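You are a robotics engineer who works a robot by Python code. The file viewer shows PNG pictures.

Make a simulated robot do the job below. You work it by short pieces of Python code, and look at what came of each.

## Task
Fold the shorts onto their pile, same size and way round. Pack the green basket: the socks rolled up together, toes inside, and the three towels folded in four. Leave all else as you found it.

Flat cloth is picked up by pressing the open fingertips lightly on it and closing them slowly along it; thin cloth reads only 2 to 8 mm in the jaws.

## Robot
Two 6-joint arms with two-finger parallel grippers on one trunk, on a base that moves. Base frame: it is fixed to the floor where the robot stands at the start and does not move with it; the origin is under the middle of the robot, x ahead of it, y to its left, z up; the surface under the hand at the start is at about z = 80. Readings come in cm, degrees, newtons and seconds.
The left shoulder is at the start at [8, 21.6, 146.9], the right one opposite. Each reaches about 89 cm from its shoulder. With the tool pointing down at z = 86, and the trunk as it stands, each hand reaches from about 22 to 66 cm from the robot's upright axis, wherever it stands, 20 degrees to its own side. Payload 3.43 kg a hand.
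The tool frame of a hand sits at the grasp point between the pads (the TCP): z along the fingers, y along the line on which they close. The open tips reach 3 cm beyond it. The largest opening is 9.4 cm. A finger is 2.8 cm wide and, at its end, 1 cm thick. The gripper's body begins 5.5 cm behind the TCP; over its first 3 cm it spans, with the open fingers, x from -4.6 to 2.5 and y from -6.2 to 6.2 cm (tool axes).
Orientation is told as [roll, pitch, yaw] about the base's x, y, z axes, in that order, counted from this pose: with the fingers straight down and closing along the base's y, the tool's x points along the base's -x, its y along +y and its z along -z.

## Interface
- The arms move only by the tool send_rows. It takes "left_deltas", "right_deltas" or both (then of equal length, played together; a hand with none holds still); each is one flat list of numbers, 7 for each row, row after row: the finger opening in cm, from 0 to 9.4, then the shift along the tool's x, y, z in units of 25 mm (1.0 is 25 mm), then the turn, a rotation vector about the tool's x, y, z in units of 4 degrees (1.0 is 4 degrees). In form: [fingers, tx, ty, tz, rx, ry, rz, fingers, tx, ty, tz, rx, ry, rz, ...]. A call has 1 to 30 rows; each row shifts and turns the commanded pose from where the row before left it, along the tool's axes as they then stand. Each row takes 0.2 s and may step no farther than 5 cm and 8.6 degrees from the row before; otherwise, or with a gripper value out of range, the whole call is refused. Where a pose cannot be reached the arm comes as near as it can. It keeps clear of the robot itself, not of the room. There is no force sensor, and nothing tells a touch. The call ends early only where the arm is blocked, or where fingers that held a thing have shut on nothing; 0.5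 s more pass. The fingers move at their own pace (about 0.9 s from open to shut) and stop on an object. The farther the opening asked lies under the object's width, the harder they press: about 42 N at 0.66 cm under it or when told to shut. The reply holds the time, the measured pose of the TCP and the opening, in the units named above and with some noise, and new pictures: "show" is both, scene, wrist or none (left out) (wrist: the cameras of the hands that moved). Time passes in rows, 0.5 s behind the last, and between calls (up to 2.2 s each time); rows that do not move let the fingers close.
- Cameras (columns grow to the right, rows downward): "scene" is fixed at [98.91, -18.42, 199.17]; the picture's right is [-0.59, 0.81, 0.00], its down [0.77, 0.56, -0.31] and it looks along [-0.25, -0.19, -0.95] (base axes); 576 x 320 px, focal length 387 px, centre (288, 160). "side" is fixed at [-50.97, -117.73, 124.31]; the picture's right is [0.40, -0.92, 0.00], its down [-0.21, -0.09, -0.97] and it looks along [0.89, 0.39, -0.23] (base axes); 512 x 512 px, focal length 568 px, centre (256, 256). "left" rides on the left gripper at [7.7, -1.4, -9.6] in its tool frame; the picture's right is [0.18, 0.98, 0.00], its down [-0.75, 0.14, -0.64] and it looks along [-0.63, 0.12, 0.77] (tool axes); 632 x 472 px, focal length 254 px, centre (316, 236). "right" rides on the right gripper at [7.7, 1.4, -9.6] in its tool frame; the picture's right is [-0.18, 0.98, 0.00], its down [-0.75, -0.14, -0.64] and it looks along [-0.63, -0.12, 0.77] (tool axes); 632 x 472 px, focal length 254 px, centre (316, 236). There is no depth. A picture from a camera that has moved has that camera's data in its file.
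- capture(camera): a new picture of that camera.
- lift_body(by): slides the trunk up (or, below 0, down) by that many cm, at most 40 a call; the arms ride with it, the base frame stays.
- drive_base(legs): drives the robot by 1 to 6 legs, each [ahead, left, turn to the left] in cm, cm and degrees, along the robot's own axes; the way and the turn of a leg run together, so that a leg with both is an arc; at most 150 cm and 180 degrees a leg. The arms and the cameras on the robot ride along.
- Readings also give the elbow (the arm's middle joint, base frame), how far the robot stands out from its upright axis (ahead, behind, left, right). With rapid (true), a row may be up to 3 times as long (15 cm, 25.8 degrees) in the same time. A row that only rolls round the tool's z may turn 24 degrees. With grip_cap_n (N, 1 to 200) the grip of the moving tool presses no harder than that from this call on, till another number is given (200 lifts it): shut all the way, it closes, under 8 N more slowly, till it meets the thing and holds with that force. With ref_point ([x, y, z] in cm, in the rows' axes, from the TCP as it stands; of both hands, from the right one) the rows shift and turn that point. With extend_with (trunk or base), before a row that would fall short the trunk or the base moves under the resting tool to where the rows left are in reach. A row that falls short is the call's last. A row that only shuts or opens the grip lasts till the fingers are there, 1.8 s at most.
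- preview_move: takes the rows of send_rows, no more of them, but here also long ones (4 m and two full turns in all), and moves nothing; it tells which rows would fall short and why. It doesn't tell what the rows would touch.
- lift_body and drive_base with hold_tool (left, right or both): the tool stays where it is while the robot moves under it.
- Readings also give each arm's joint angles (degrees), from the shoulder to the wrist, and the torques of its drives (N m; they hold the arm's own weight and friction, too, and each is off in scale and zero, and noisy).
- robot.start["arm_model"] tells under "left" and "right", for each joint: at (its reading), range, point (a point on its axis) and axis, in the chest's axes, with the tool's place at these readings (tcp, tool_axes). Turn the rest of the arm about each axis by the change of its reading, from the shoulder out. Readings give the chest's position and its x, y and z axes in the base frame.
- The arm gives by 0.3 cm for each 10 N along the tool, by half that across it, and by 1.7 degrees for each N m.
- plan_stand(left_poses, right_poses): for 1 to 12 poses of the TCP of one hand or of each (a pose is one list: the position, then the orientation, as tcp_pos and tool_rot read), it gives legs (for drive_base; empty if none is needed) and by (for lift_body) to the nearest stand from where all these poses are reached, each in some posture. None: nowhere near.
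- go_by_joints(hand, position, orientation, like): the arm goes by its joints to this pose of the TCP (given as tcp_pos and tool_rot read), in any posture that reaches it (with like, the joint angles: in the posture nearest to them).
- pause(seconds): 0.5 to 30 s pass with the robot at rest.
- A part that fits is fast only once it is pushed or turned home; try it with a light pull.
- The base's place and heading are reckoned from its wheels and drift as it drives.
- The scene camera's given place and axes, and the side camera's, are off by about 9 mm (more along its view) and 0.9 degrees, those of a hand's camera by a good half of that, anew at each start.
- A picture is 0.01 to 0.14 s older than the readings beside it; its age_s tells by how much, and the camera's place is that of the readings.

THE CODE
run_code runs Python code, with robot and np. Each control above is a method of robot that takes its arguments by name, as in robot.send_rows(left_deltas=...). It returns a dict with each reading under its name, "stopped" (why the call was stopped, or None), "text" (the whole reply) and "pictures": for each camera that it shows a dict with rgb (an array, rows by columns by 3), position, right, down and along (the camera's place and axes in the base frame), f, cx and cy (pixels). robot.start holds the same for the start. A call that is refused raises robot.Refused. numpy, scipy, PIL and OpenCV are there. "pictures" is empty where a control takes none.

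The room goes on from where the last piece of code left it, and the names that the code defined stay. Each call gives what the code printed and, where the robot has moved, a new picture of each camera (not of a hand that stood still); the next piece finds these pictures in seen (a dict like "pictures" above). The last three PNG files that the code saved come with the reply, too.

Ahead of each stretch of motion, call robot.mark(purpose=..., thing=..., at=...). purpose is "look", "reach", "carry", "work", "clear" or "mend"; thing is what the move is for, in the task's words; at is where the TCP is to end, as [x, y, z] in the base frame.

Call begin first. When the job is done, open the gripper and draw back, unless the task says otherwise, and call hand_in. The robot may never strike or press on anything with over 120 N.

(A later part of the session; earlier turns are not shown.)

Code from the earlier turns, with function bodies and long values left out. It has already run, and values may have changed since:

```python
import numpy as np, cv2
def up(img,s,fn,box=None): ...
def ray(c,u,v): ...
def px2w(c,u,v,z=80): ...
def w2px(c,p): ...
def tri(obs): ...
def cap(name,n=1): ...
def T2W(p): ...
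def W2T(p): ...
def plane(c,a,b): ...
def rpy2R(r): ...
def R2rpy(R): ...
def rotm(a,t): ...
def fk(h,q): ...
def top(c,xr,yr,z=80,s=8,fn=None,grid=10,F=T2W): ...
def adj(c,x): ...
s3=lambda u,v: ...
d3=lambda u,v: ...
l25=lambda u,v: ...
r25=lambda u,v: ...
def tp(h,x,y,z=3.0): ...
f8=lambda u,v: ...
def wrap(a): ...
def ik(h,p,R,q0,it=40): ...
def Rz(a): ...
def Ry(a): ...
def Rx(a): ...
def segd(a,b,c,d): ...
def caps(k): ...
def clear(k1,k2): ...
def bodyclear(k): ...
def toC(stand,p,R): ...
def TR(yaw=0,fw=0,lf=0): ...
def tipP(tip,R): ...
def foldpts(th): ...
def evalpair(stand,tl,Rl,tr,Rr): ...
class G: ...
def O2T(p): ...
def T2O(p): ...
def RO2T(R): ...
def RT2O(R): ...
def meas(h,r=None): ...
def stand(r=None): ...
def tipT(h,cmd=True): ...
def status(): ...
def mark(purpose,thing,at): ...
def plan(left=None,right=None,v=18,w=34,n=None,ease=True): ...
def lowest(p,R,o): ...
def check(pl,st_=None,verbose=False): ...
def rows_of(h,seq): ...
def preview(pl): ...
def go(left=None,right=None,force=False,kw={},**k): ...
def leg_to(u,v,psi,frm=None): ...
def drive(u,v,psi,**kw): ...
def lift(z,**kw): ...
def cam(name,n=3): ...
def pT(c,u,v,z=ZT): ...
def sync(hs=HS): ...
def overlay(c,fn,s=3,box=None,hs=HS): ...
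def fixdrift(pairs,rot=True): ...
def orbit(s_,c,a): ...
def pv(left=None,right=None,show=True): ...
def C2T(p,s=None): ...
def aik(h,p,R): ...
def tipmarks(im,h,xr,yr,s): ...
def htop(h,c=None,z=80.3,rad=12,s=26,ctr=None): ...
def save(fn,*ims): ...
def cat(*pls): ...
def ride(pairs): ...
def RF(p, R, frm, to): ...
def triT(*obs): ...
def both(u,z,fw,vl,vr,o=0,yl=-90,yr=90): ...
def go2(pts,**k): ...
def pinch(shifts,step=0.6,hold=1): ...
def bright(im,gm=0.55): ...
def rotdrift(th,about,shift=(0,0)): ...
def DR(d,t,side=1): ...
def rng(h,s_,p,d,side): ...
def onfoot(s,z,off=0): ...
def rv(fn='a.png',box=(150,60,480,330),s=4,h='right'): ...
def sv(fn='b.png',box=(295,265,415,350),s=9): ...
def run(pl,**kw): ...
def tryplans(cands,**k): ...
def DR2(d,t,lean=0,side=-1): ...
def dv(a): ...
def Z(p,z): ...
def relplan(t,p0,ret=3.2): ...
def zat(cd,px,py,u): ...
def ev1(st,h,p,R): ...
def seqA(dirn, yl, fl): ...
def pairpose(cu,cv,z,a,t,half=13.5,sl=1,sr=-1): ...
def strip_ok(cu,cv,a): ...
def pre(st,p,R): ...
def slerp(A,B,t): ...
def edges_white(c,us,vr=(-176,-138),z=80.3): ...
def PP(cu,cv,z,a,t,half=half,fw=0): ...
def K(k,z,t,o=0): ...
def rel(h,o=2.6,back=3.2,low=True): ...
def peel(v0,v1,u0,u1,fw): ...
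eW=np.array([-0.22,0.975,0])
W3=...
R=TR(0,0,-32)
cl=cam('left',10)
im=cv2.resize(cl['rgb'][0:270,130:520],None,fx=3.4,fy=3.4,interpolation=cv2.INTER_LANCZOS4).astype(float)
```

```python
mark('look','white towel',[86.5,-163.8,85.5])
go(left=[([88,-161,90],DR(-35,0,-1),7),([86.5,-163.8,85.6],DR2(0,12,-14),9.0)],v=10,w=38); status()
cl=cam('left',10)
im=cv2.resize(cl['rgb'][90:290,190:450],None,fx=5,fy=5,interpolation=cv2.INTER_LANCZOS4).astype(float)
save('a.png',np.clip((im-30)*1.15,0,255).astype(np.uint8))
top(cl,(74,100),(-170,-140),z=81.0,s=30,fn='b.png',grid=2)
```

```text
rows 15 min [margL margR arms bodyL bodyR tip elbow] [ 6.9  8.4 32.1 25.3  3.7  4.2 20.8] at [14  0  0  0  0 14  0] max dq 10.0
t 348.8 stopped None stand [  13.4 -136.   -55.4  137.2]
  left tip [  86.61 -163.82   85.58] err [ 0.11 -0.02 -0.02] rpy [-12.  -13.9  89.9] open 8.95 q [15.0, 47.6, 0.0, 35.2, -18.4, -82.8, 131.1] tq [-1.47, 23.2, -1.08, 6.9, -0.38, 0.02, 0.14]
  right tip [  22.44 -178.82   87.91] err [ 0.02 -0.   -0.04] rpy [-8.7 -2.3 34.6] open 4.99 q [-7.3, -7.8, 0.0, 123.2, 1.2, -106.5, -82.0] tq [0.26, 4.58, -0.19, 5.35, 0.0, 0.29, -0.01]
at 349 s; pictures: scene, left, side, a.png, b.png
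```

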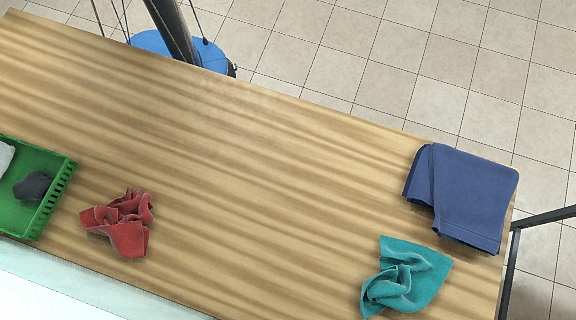

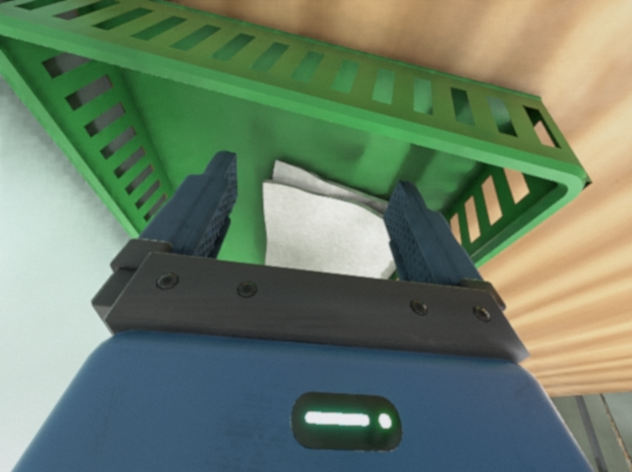

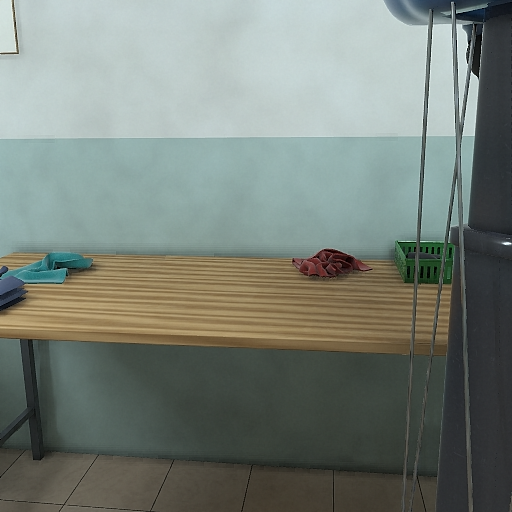

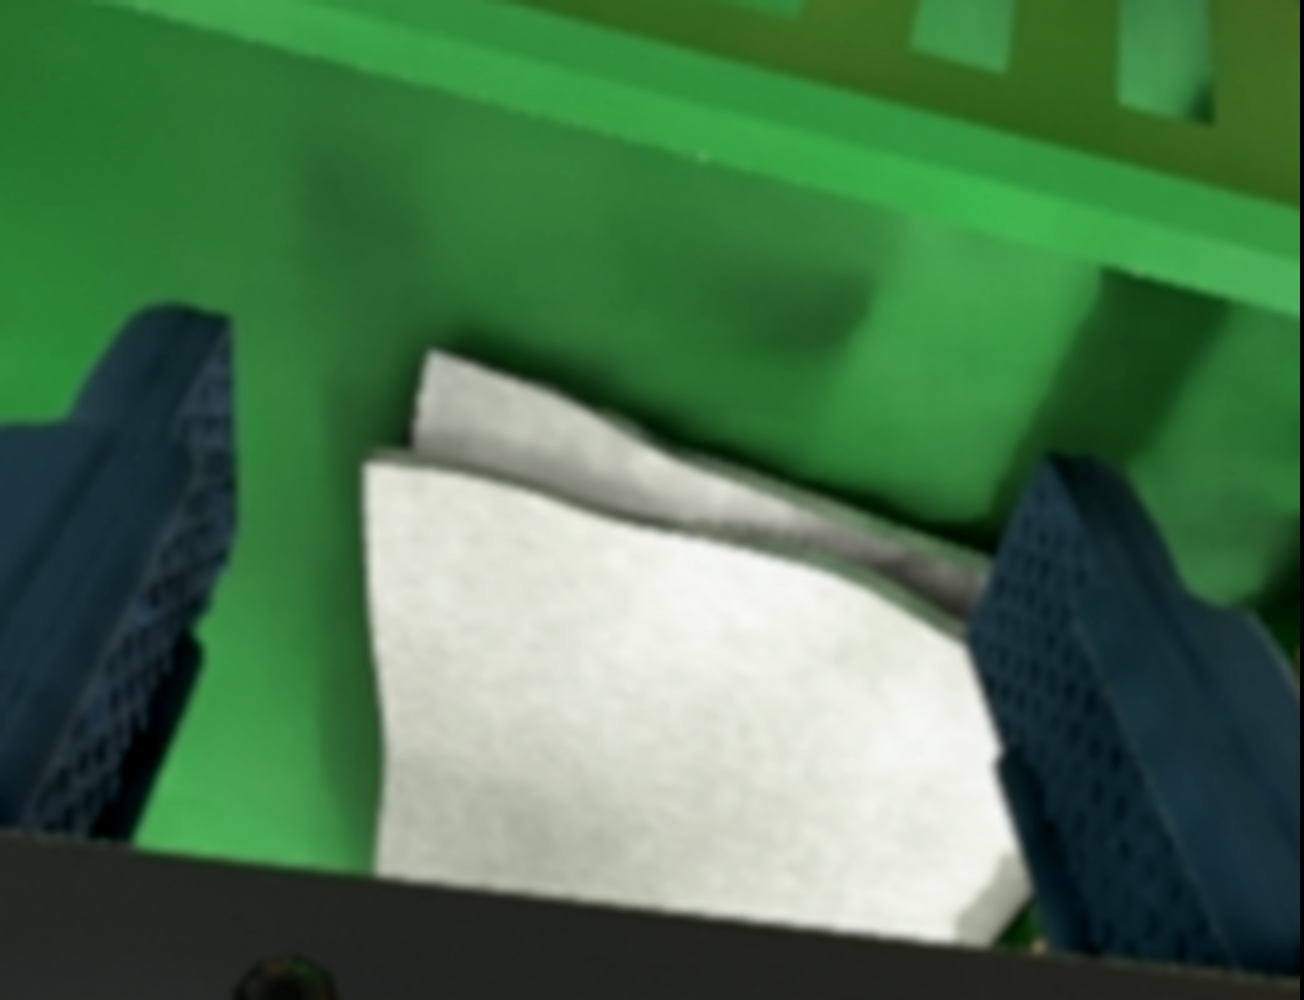

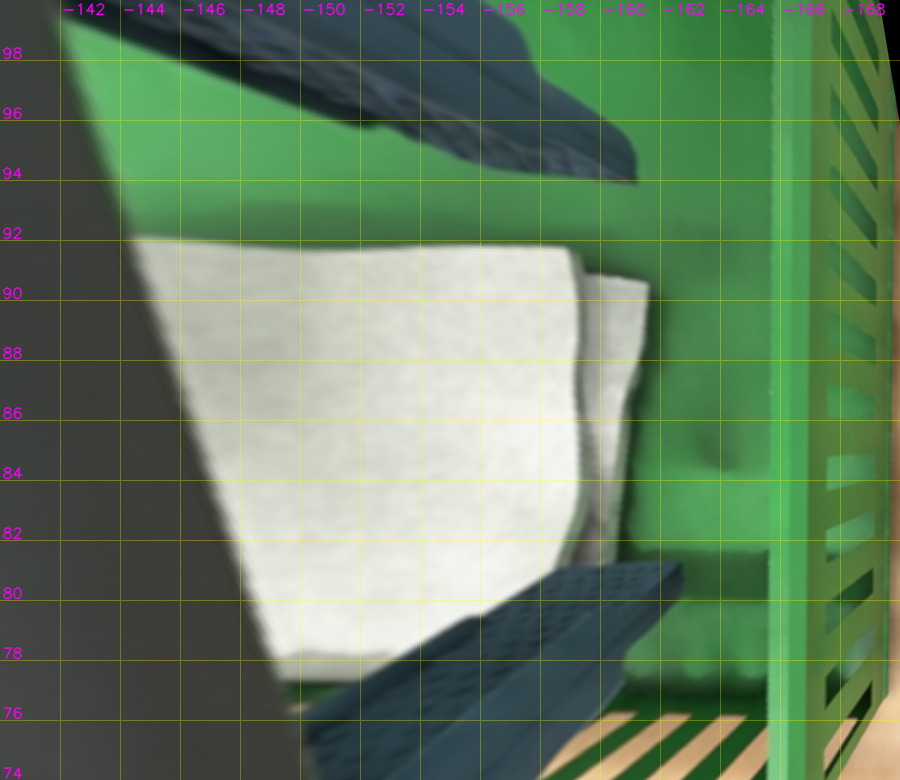

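```python
p,R=tipT('left')
go(left=[([85.0,-164.0,84.6],DR2(-6,12,-19),1.5)],v=8); status()
cl=cam('left',10)
im=cv2.resize(cl['rgb'][100:290,220:470],None,fx=5.4,fy=5.4,interpolation=cv2.INTER_LANCZOS4).astype(float)
save('a.png',np.clip((im-10)*1.25,0,255).astype(np.uint8))
top(cl,(74,100),(-170,-140),z=81.0,s=30,fn='b.png',grid=2); print(W2T(cl['position']))
```

```text
rows 6 min [margL margR arms bodyL bodyR tip elbow] [ 6.2  8.4 32.1 26.9  3.7  3.8 20.8] at [5 0 0 5 0 5 0] max dq 1.0
t 350.5 stopped None stand [  13.4 -136.   -55.4  137.2]
  left tip [  85.07 -164.02   84.54] err [ 0.07 -0.02 -0.06] rpy [-12.1 -18.8  84. ] open 1.48 q [12.5, 46.4, 0.0, 34.6, -22.4, -82.9, 128.1] tq [-1.0, 23.09, -1.7, 7.34, -0.34, -0.05, 0.15]
  right tip [  22.44 -178.83   87.91] err [ 0.02 -0.01 -0.04] rpy [-8.7 -2.3 34.6] open 4.99 q [-7.3, -7.8, 0.0, 123.2, 1.2, -106.5, -82.0] tq [0.23, 4.57, -0.26, 5.44, 0.01, 0.25, -0.02]
[  82.34385431 -175.04966463   94.49461821]
at 350 s; pictures: scene, left, side, a.png, b.png
```

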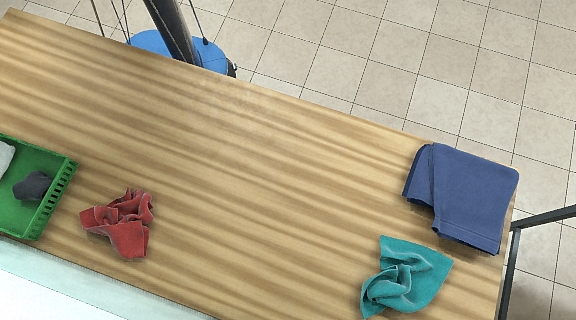

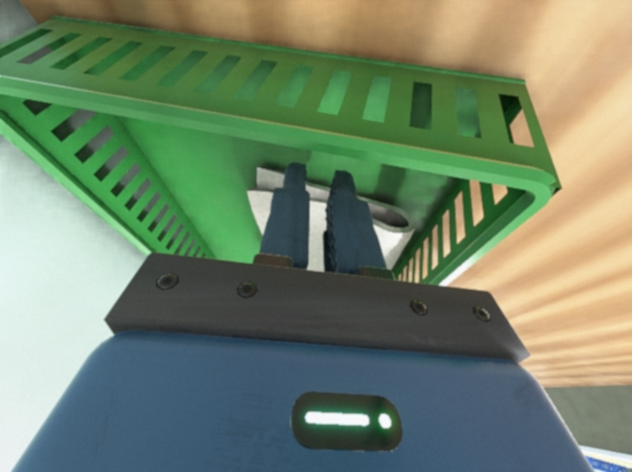

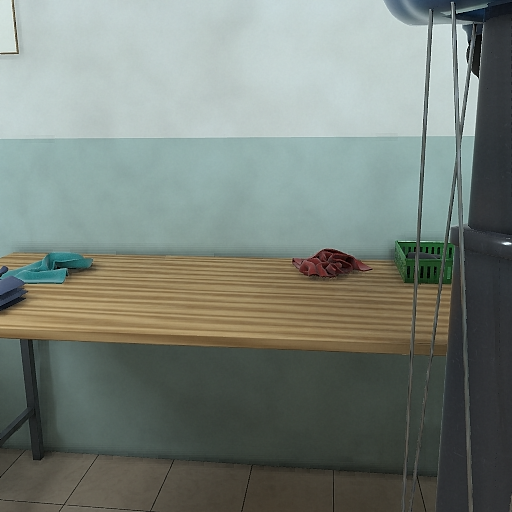

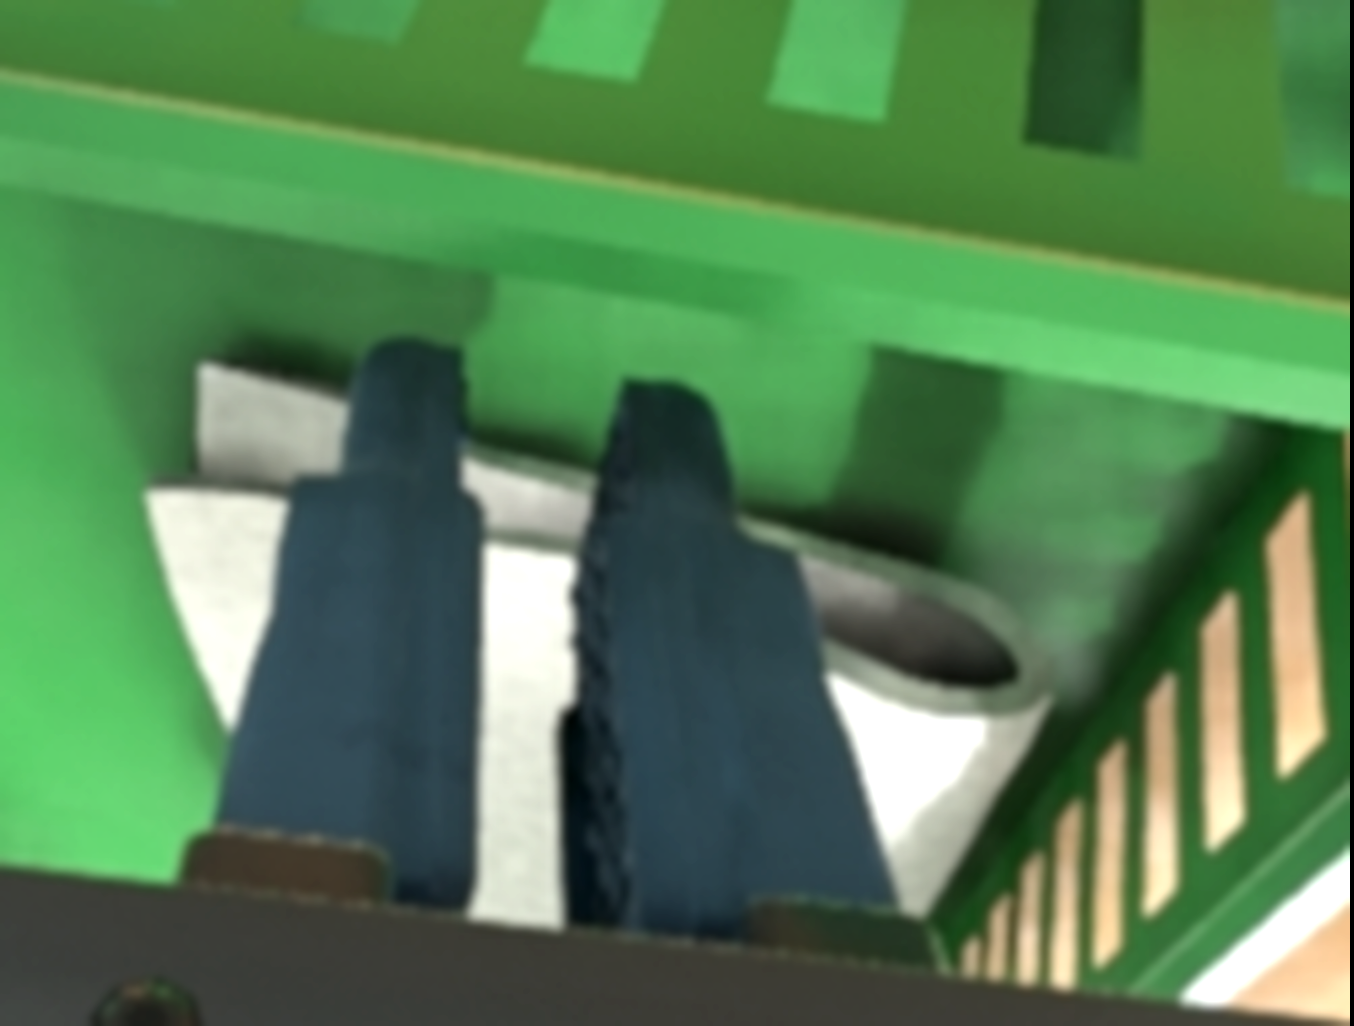

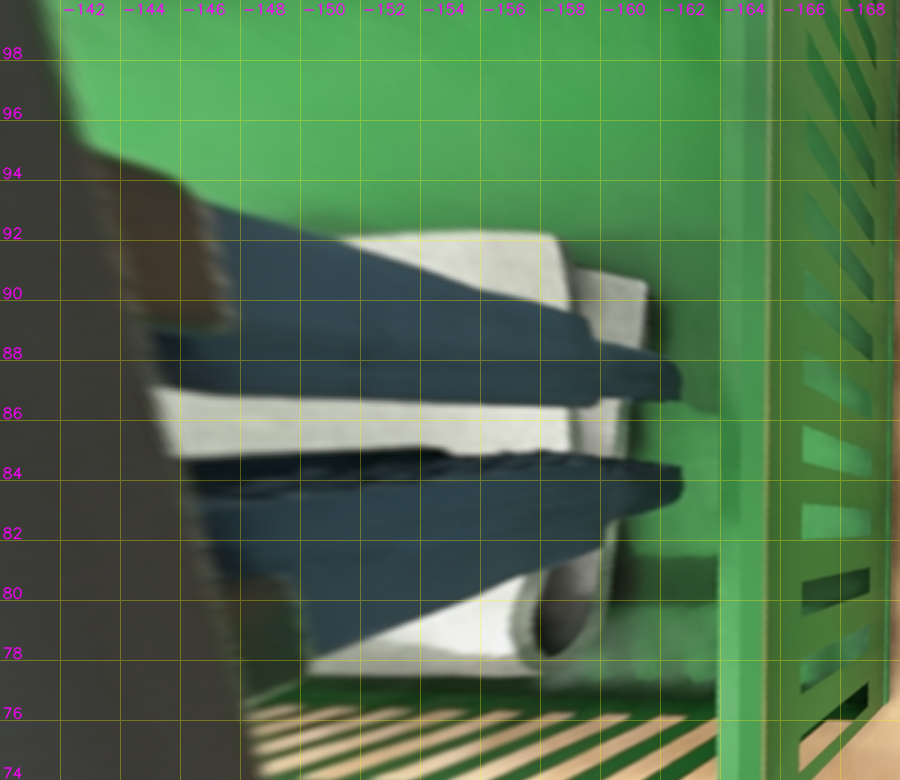

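```python
R3=DR2(-4,0,0); a=np.array([85.2,-160.35,81.0])
mark('mend','white towel',a)
go(left=[([85.1,-161.6,85.3],DR2(-5,4,-7),4.0),(a+[0,0,2.3],R3,4.0),(a,R3,4.0)],v=7,w=25); status()
run(pinch({'left':[1.2,-0.1,0.05]},step=0.8)); status()
go(left=[([86.3,-159.6,86.5],DR2(-3,0,12),0),([86,-155.6,92.3],DR2(-1,0,25),0),([85.8,-149,96],DR2(0,0,36),0),([85.6,-143,97.3],DR2(0,0,44),0)],v=9,w=25); status()
cl=cam('left',8)
im=cv2.resize(cl['rgb'][20:290,170:470],None,fx=4,fy=4,interpolation=cv2.INTER_CUBIC).astype(float)
save('b.png',np.clip((im-40)*1.2,0,255).astype(np.uint8))
top(cl,(74,100),(-170,-136),z=81.0,s=30,fn='a.png',grid=2); print(W2T(cl['position']))
```

```text
rows 9 min [margL margR arms bodyL bodyR tip elbow] [ 8.   8.4 32.1 25.6  3.7  1.  20.8] at [0 0 0 4 0 8 0] max dq 5.0
t 352.7 stopped None stand [  13.3 -135.9  -55.3  137.2]
  left tip [  85.34 -160.33   81.39] err [0.14 0.02 0.39] rpy [-0.3  0.2 86.2] open 3.93 q [24.2, 42.0, 0.0, 40.3, 0.1, -82.0, 117.3] tq [-2.6, 17.62, -0.86, 5.3, 0.31, 0.29, 0.21]
  right tip [  22.36 -178.79   87.92] err [-0.06  0.02 -0.03] rpy [-8.8 -2.3 34.6] open 4.99 q [-7.3, -7.8, 0.0, 123.2, 1.2, -106.5, -82.0] tq [0.3, 4.41, -0.26, 5.51, -0.01, 0.24, -0.03]
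t 353.9 stopped None stand [  13.3 -136.   -55.4  137.2]
  left tip [  86.46 -160.49   81.39] err [ 0.06 -0.04  0.35] rpy [-0.1  0.  86.2] open 0.84 q [24.7, 46.2, 0.0, 32.3, 0.0, -78.4, 116.9] tq [-0.02, 20.15, -1.04, 5.18, 0.01, 0.42, 0.0]
  right tip [  22.36 -178.82   87.93] err [-0.07 -0.   -0.02] rpy [-8.8 -2.4 34.6] open 4.99 q [-7.3, -7.8, 0.0, 123.2, 1.2, -106.5, -82.0] tq [0.29, 4.71, -0.24, 5.47, 0.01, 0.25, -0.02]
rows 18 min [margL margR arms bodyL bodyR tip elbow] [ 6.9  8.4 32.1 20.7  3.8  1.6 20.8] at [ 0  0  0 17  0  0  0] max dq 8.0
t 357.9 stopped None stand [  13.4 -136.   -55.4  137.2]
  left tip [  85.65 -142.89   97.22] err [ 0.05  0.11 -0.08] rpy [-0.2 44.  90. ] open 0.82 q [59.7, 25.6, 0.0, 85.5, 46.7, -107.7, 102.2] tq [-0.3, 17.77, -1.05, 7.89, 0.83, 0.12, 0.12]
  right tip [  22.44 -178.83   87.91] err [ 0.02 -0.01 -0.04] rpy [-8.7 -2.3 34.6] open 4.99 q [-7.3, -7.8, 0.0, 123.2, 1.2, -106.5, -82.0] tq [0.2, 4.69, -0.23, 5.46, -0.01, 0.25, -0.01]
[  86.77463974 -139.23792948  111.69475628]
at 358 s; pictures: scene, left, side, b.png, a.png
```

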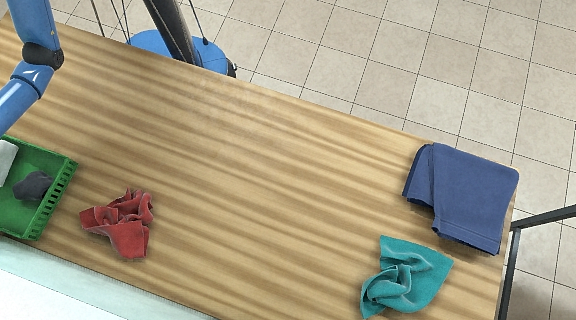

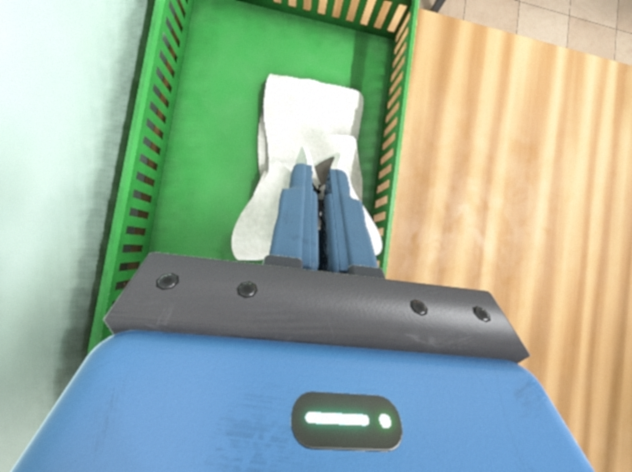

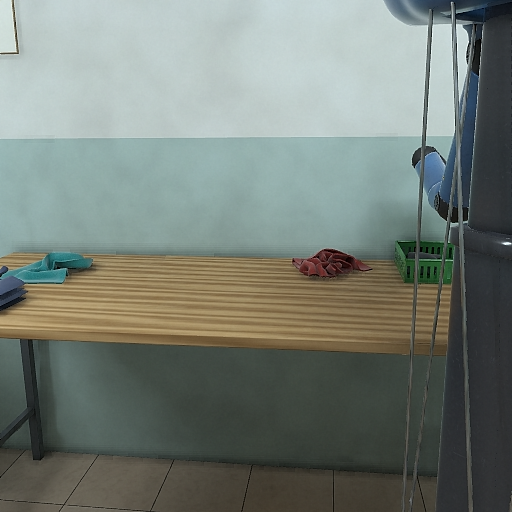

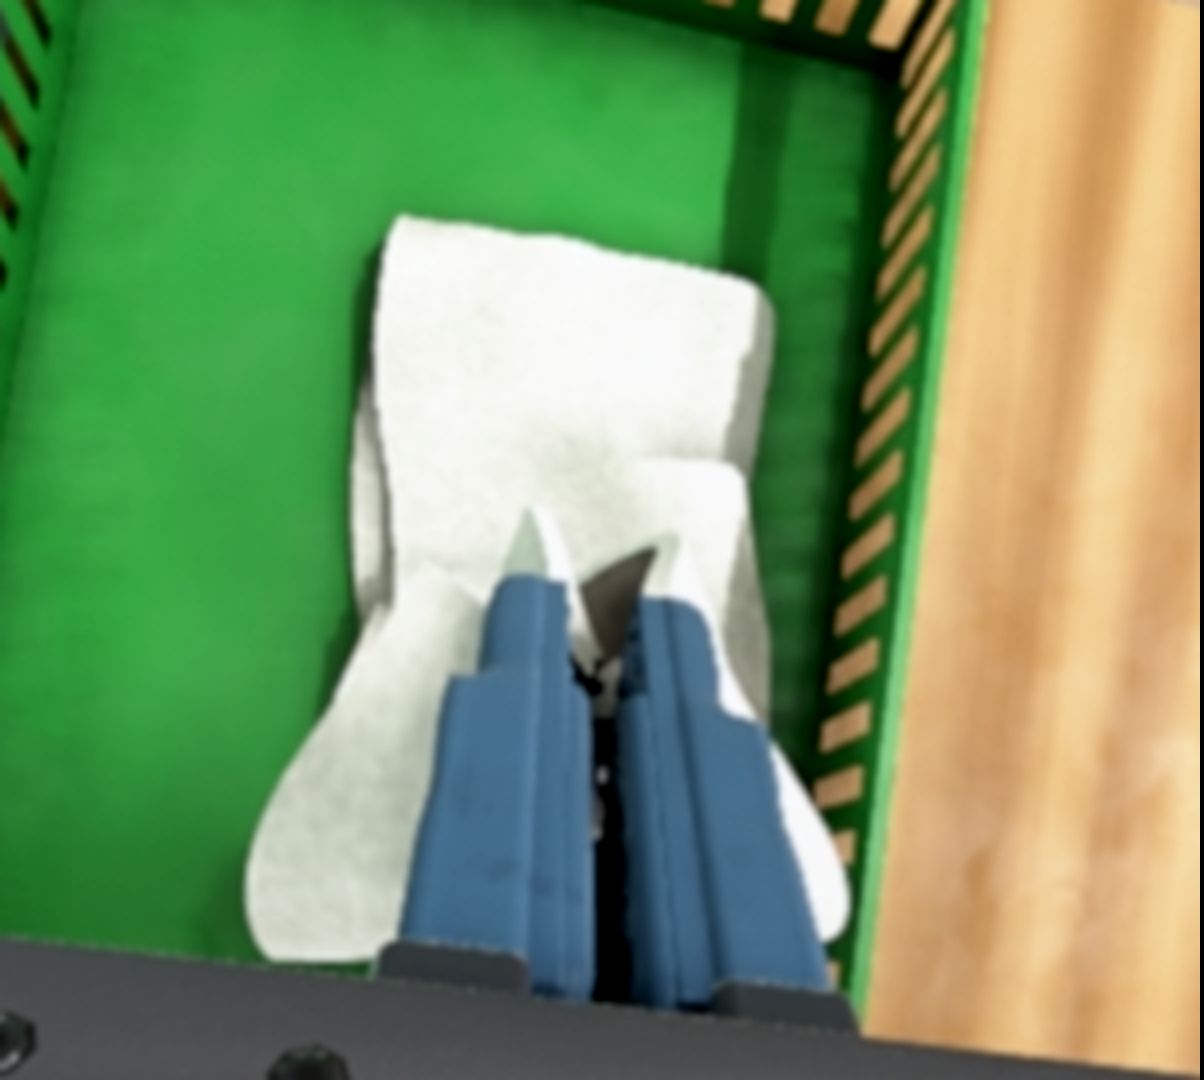

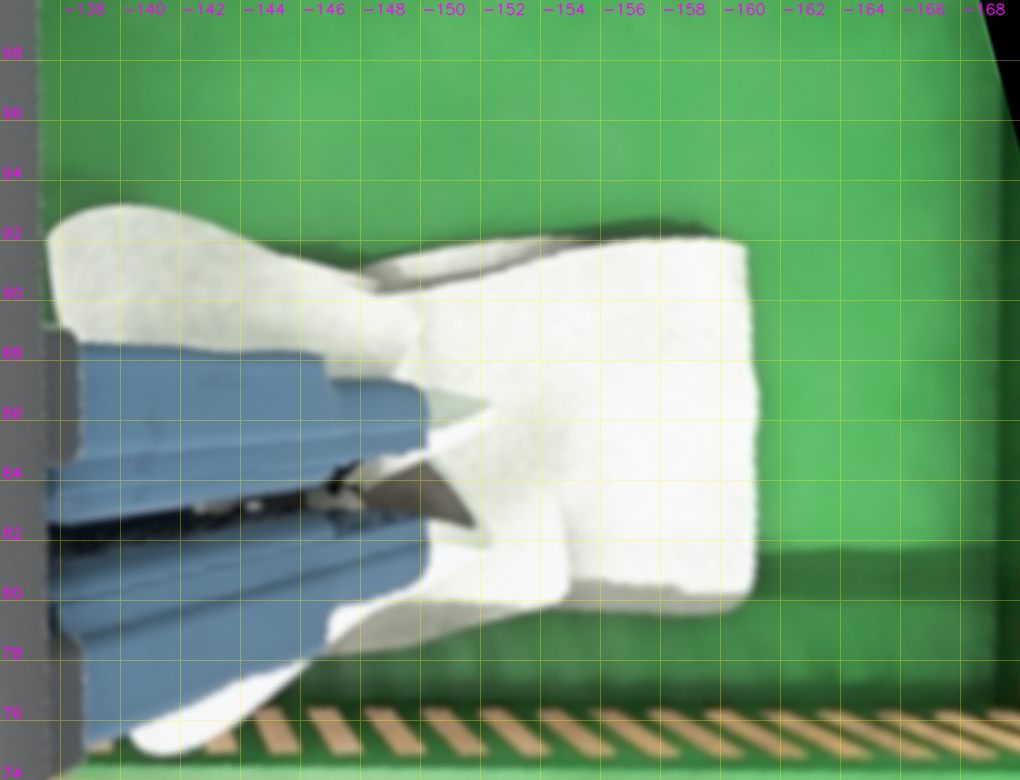

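```python
go(left=[([85.9,-149.5,96],DR2(0,0,35),0),([86.2,-155.6,92.2],DR2(0,0,22),0),([86.4,-158.6,87.5],DR2(0,0,8),0)],v=9,w=25); status()
cl=cam('left',8)
im=cv2.resize(cl['rgb'][60:290,170:470],None,fx=4,fy=4,interpolation=cv2.INTER_CUBIC).astype(float)
save('b.png',np.clip((im-40)*1.2,0,255).astype(np.uint8))
top(cl,(74,100),(-170,-140),z=81.3,s=30,fn='a.png',grid=2); print(W2T(cl['position']))
```

```text
rows 14 min [margL margR arms bodyL bodyR tip elbow] [ 7.4  8.5 32.1 20.6  3.7  7.3 20.8] at [ 0  0  0  0  0 13  0] max dq 5.0
t 361.3 stopped None stand [  13.4 -136.   -55.3  137.2]
  left tip [  86.47 -158.56   87.53] err [0.07 0.04 0.03] rpy [ 0.   8.5 89.9] open 0.82 q [29.3, 36.4, 0.0, 61.2, 7.6, -93.8, 116.8] tq [-0.54, 21.27, -0.87, 7.72, 0.2, 0.22, 0.09]
  right tip [  22.44 -178.82   87.91] err [ 0.02 -0.   -0.04] rpy [-8.7 -2.3 34.6] open 4.99 q [-7.3, -7.8, 0.0, 123.2, 1.2, -106.5, -82.0] tq [0.28, 4.67, -0.24, 5.45, 0.0, 0.23, 0.0]
[  87.64990719 -164.00290626  101.48057748]
at 361 s; pictures: scene, left, side, b.png, a.png
```

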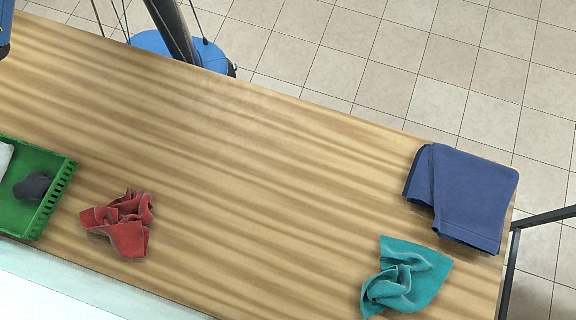

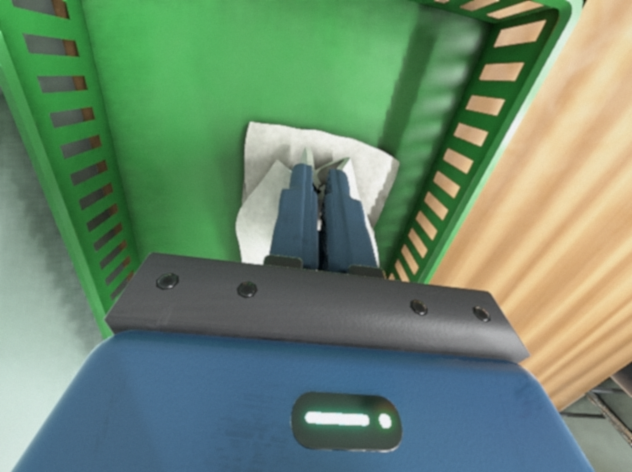

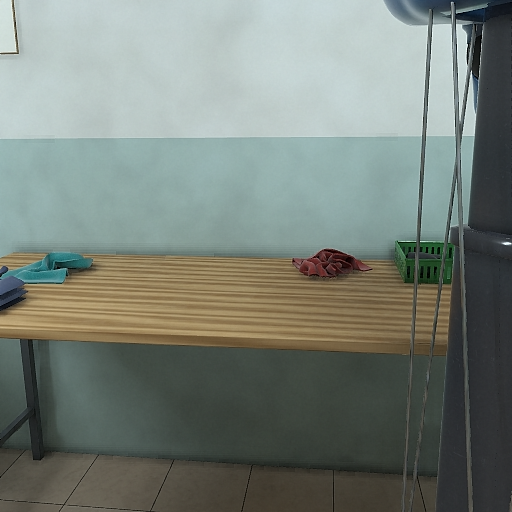

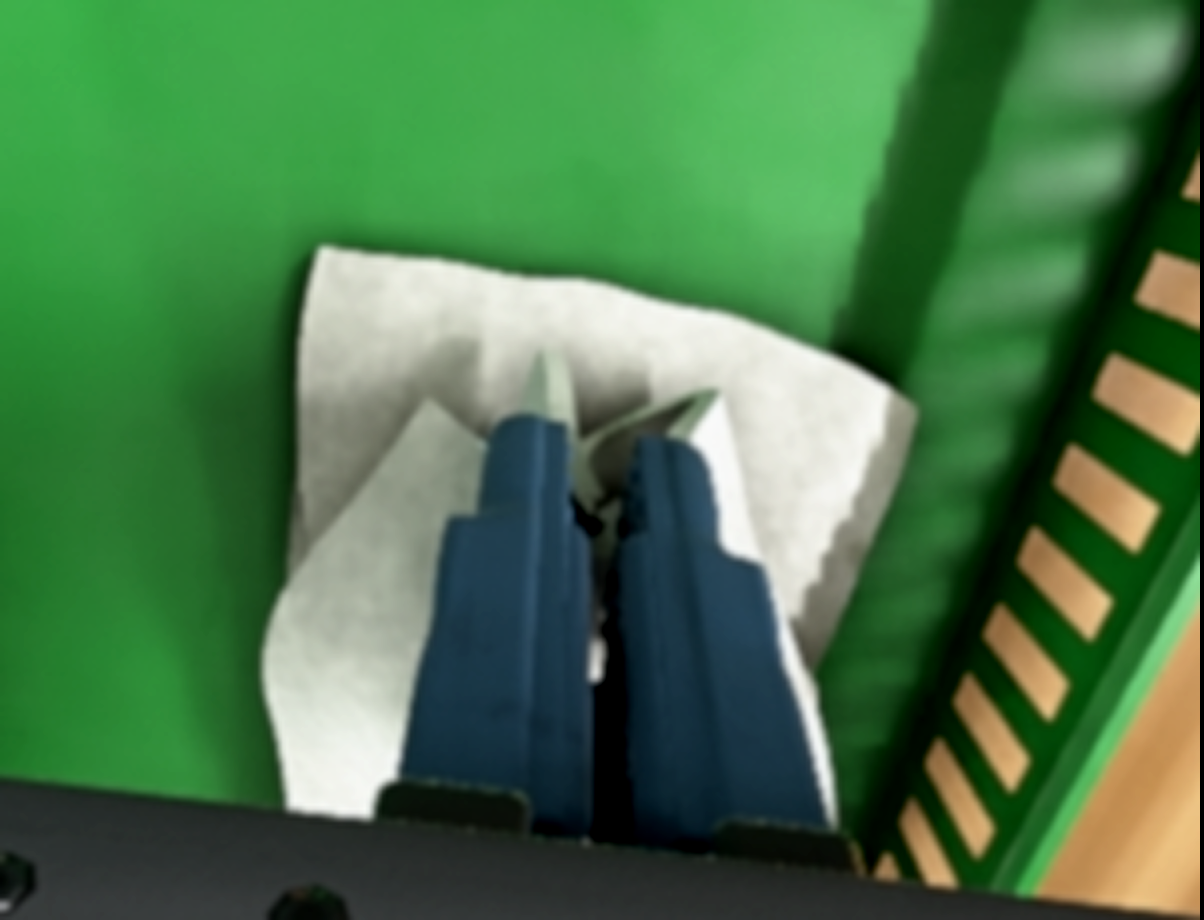

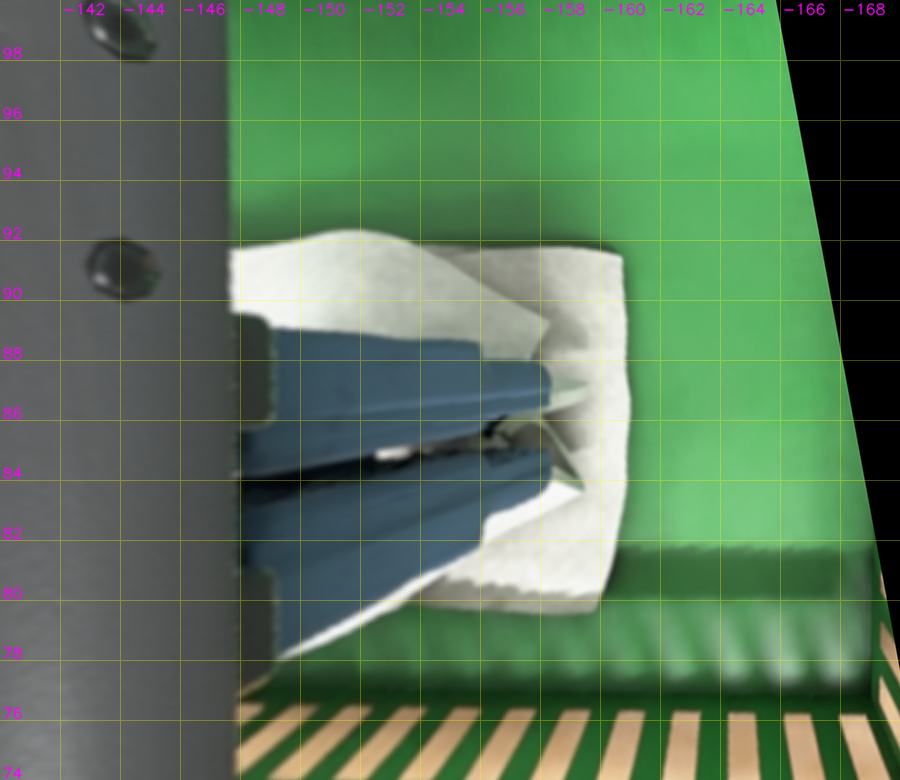

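```python
go(left=[([83.0,-158.7,88.0],DR2(0,-2,7),0),([82.7,-158.9,87.2],DR2(0,-2,6),0),([83.7,-159.1,86.1],DR2(0,8,5),0),([85.0,-159.3,85.1],DR2(0,20,4),0),([85.8,-159.4,84.0],DR2(0,26,3),0)],v=6,w=25); status()
cl=cam('left',8)
im=cv2.resize(cl['rgb'][60:290,170:470],None,fx=4,fy=4,interpolation=cv2.INTER_CUBIC).astype(float)
save('b.png',np.clip((im-40)*1.2,0,255).astype(np.uint8))
top(cl,(74,100),(-170,-140),z=81.8,s=30,fn='a.png',grid=2); print(W2T(cl['position']))
```

```text
rows 12 min [margL margR arms bodyL bodyR tip elbow] [15.2  8.5 32.1 16.9  3.7  3.5 20.8] at [ 3  0  0 11  0 11  0] max dq 5.0
t 364.4 stopped None stand [  13.4 -136.   -55.4  137.2]
  left tip [  85.91 -159.41   83.97] err [ 0.11 -0.01 -0.03] rpy [-26.1   3.2  89.8] open 0.79 q [20.4, 21.4, 0.0, 75.7, -12.6, -74.0, 126.6] tq [-0.72, 17.13, -1.13, 8.58, -0.23, 0.41, 0.02]
  right tip [  22.44 -178.82   87.91] err [ 0.02 -0.   -0.04] rpy [-8.7 -2.3 34.6] open 4.99 q [-7.3, -7.8, 0.0, 123.2, 1.2, -106.5, -82.0] tq [0.23, 4.58, -0.13, 5.42, -0.01, 0.25, -0.01]
[  81.20941715 -166.16916299   96.6071238 ]
at 364 s; pictures: scene, left, side, b.png, a.png
```

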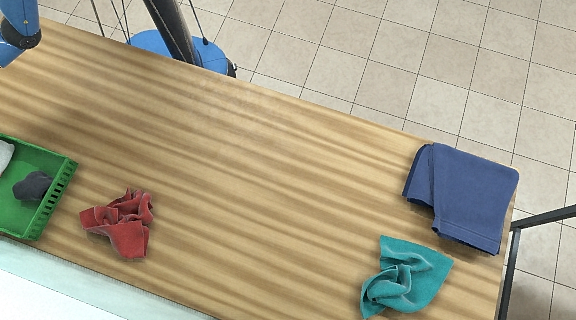

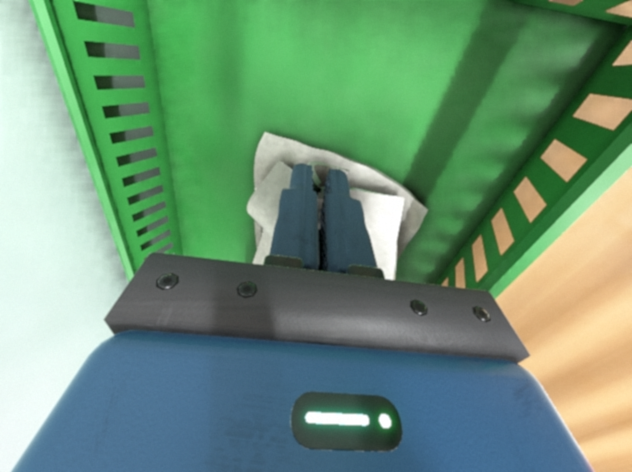

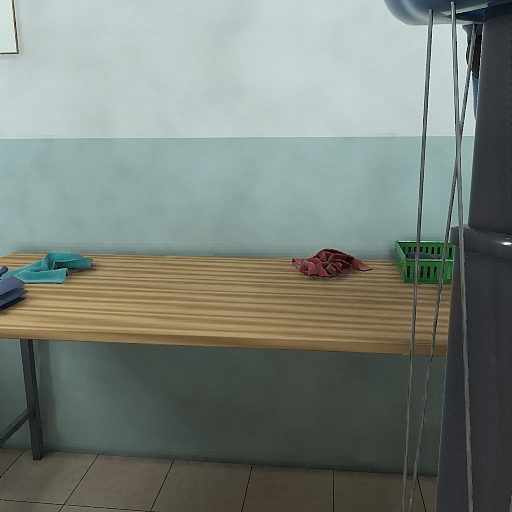

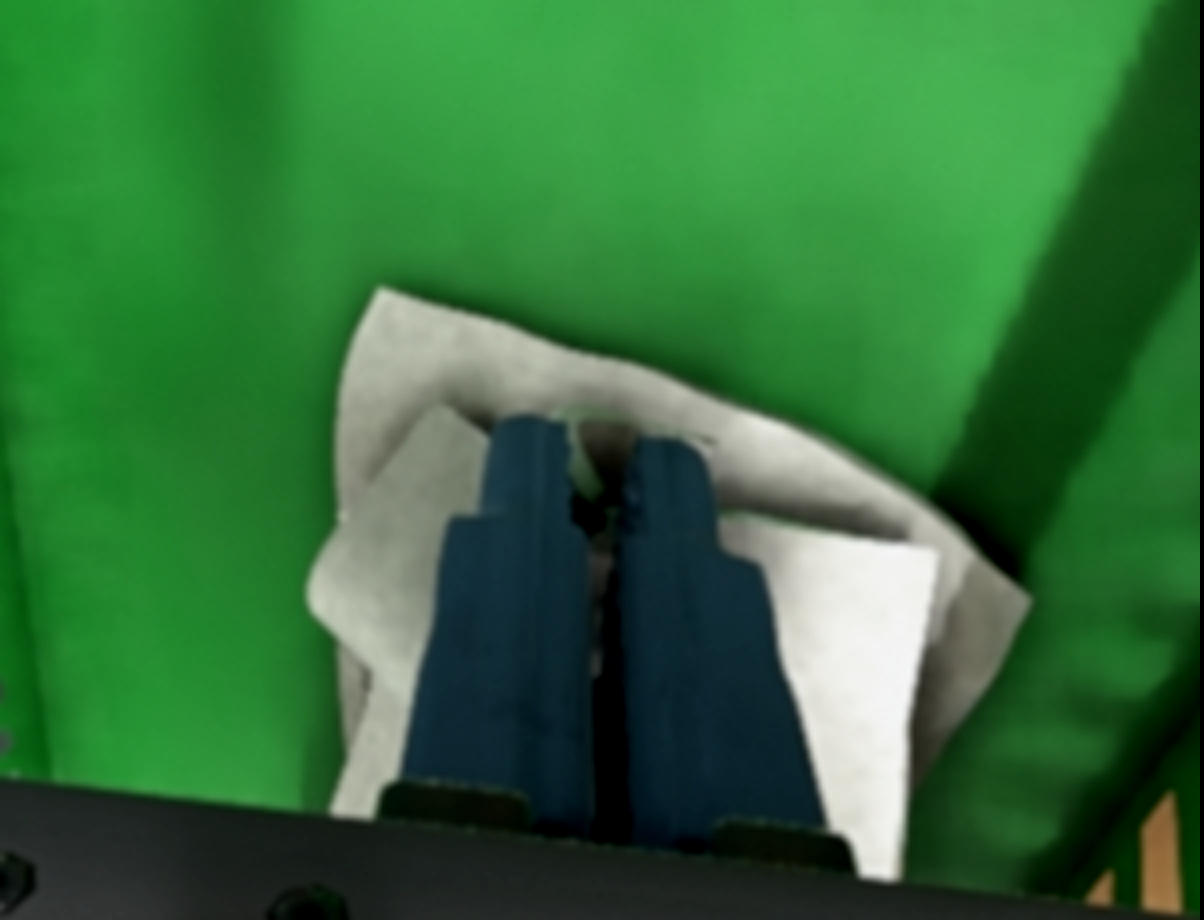

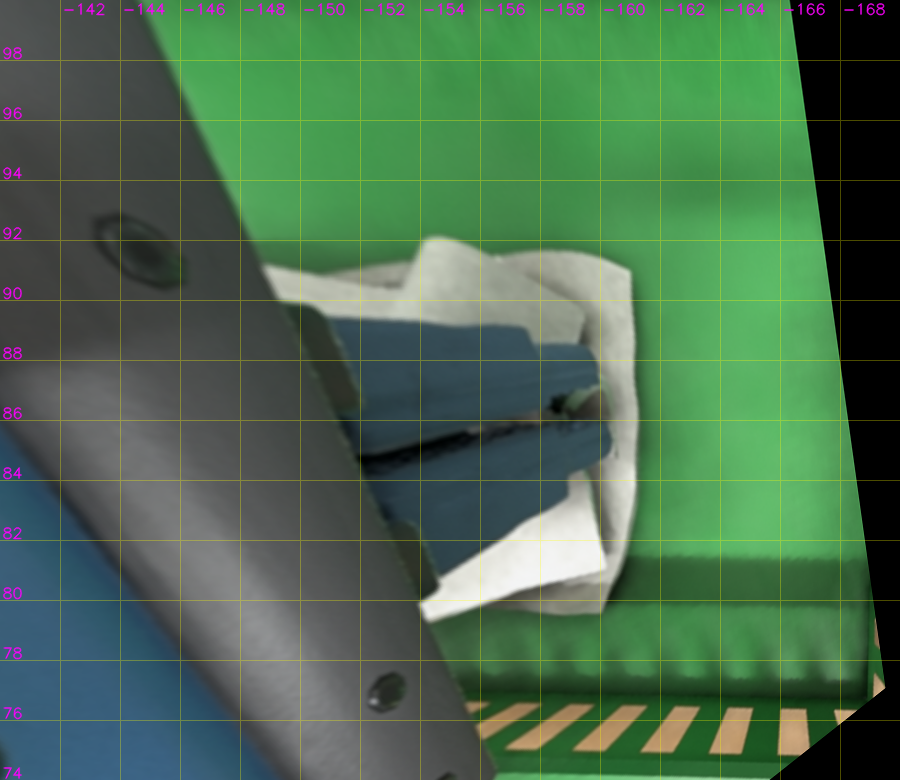

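```python
R4=DR2(0,4,16)
go(left=[([86.0,-159.0,87],DR2(0,16,9),0),([86.1,-157.7,89.8],R4,0)],v=8,w=28)
cl=cam('left',5)
im=cv2.resize(cl['rgb'][60:290,170:470],None,fx=4,fy=4,interpolation=cv2.INTER_CUBIC).astype(float)
save('b.png',np.clip((im-40)*1.2,0,255).astype(np.uint8))
top(cl,(74,100),(-170,-140),z=81.3,s=30,fn='a.png',grid=2)
```

```text
rows 7 min [margL margR arms bodyL bodyR tip elbow] [20.5  8.5 32.1 17.2  3.7  4.  20.8] at [6 0 0 0 0 0 0] max dq 5.0
at 366 s; pictures: scene, left, side, b.png, a.png
```

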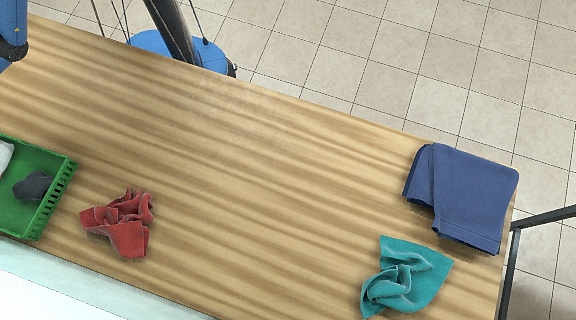

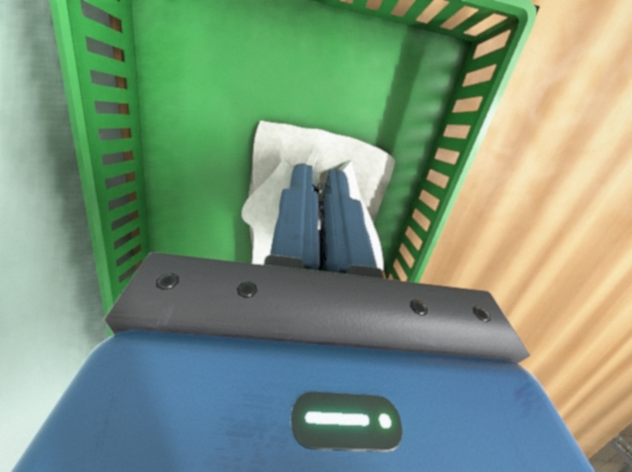

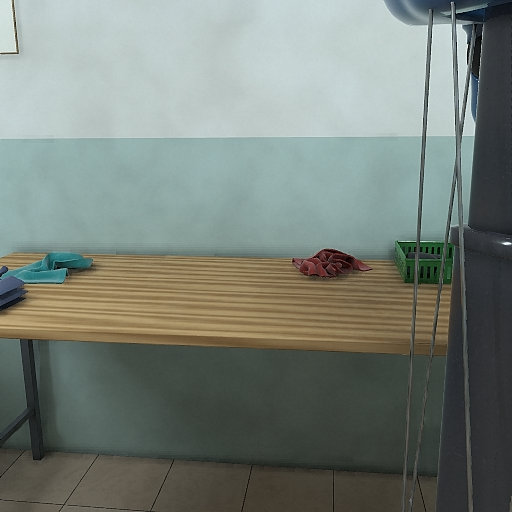

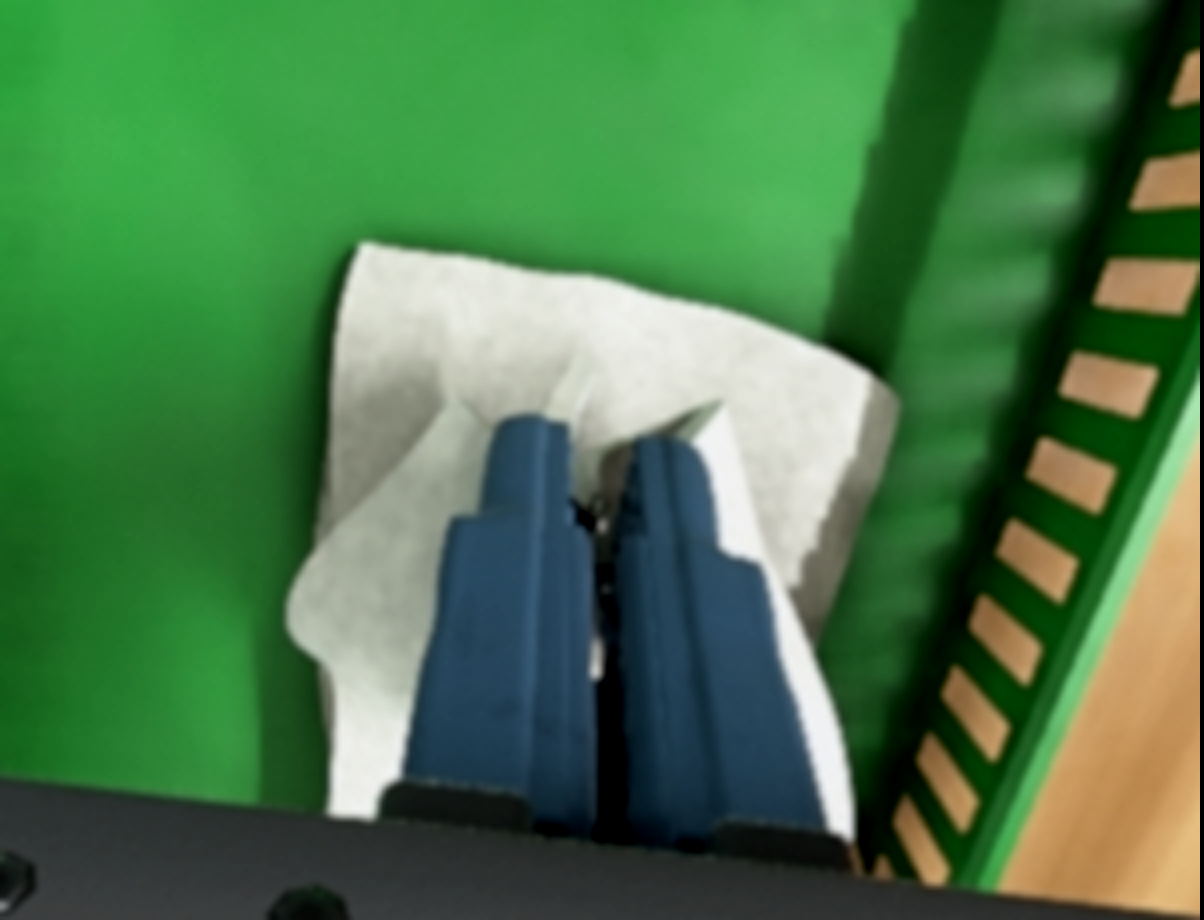

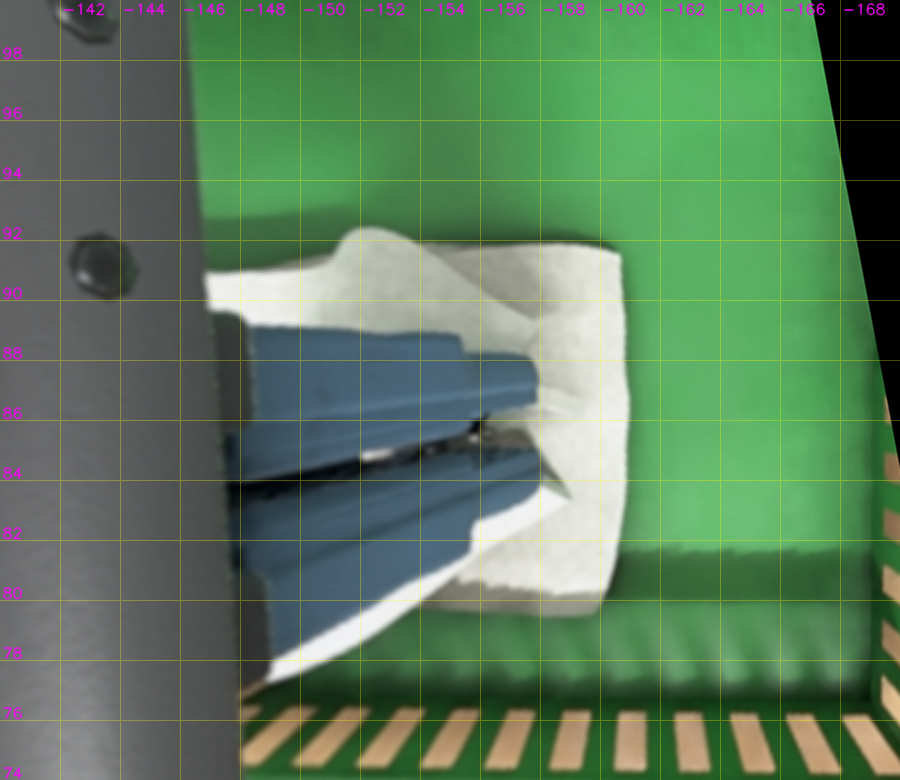

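```python
R4=DR2(0,8,27)
go(left=[([86.1,-158.1,90.3],R4,0)],v=6,w=25)
cl=cam('left',3); im1=cv2.resize(cl['rgb'][60:290,170:470],None,fx=2.5,fy=2.5,interpolation=cv2.INTER_CUBIC)
p,R=tipT('left')
run({'left':[(p+[0,-0.1,0.1],R,6.0),(p+[0,-0.3,0.6],R,7.5),(p+[0,-0.6,1.3],R,8.5)]})
go(left=[([86.3,-160.5,90.5],DR2(0,9,-3),9.0)],v=8,w=30); status()
cl=cam('left',10)
im=cv2.resize(cl['rgb'][60:290,190:450],None,fx=5,fy=5,interpolation=cv2.INTER_LANCZOS4).astype(float)
save('b.png',np.clip((im-30)*1.15,0,255).astype(np.uint8)); save('c.png',im1)
top(cl,(74,100),(-170,-140),z=81.5,s=32,fn='a.png',grid=2)
```

```text
rows 5 min [margL margR arms bodyL bodyR tip elbow] [21.1  8.5 32.1 19.6  3.7  9.4 20.8] at [0 0 0 4 0 0 0] max dq 3.0
rows 8 min [margL margR arms bodyL bodyR tip elbow] [18.4  8.5 32.1 20.1  3.7  9.6 20.8] at [7 0 0 0 0 7 0] max dq 5.0
t 371.0 stopped None stand [  13.4 -136.   -55.4  137.2]
  left tip [  86.43 -160.49   90.51] err [0.13 0.01 0.01] rpy [-8.9 -2.8 90.1] open 9.07 q [21.7, 36.9, 0.0, 65.7, -7.3, -96.5, 122.3] tq [-0.56, 21.0, -1.12, 8.36, -0.1, 0.07, 0.19]
  right tip [  22.44 -178.83   87.91] err [ 0.02 -0.01 -0.04] rpy [-8.7 -2.3 34.6] open 4.99 q [-7.3, -7.8, 0.0, 123.2, 1.2, -106.5, -82.0] tq [0.38, 4.71, -0.08, 5.34, 0.0, 0.19, -0.03]
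at 371 s; pictures: scene, left, side, b.png, c.png, a.png
```

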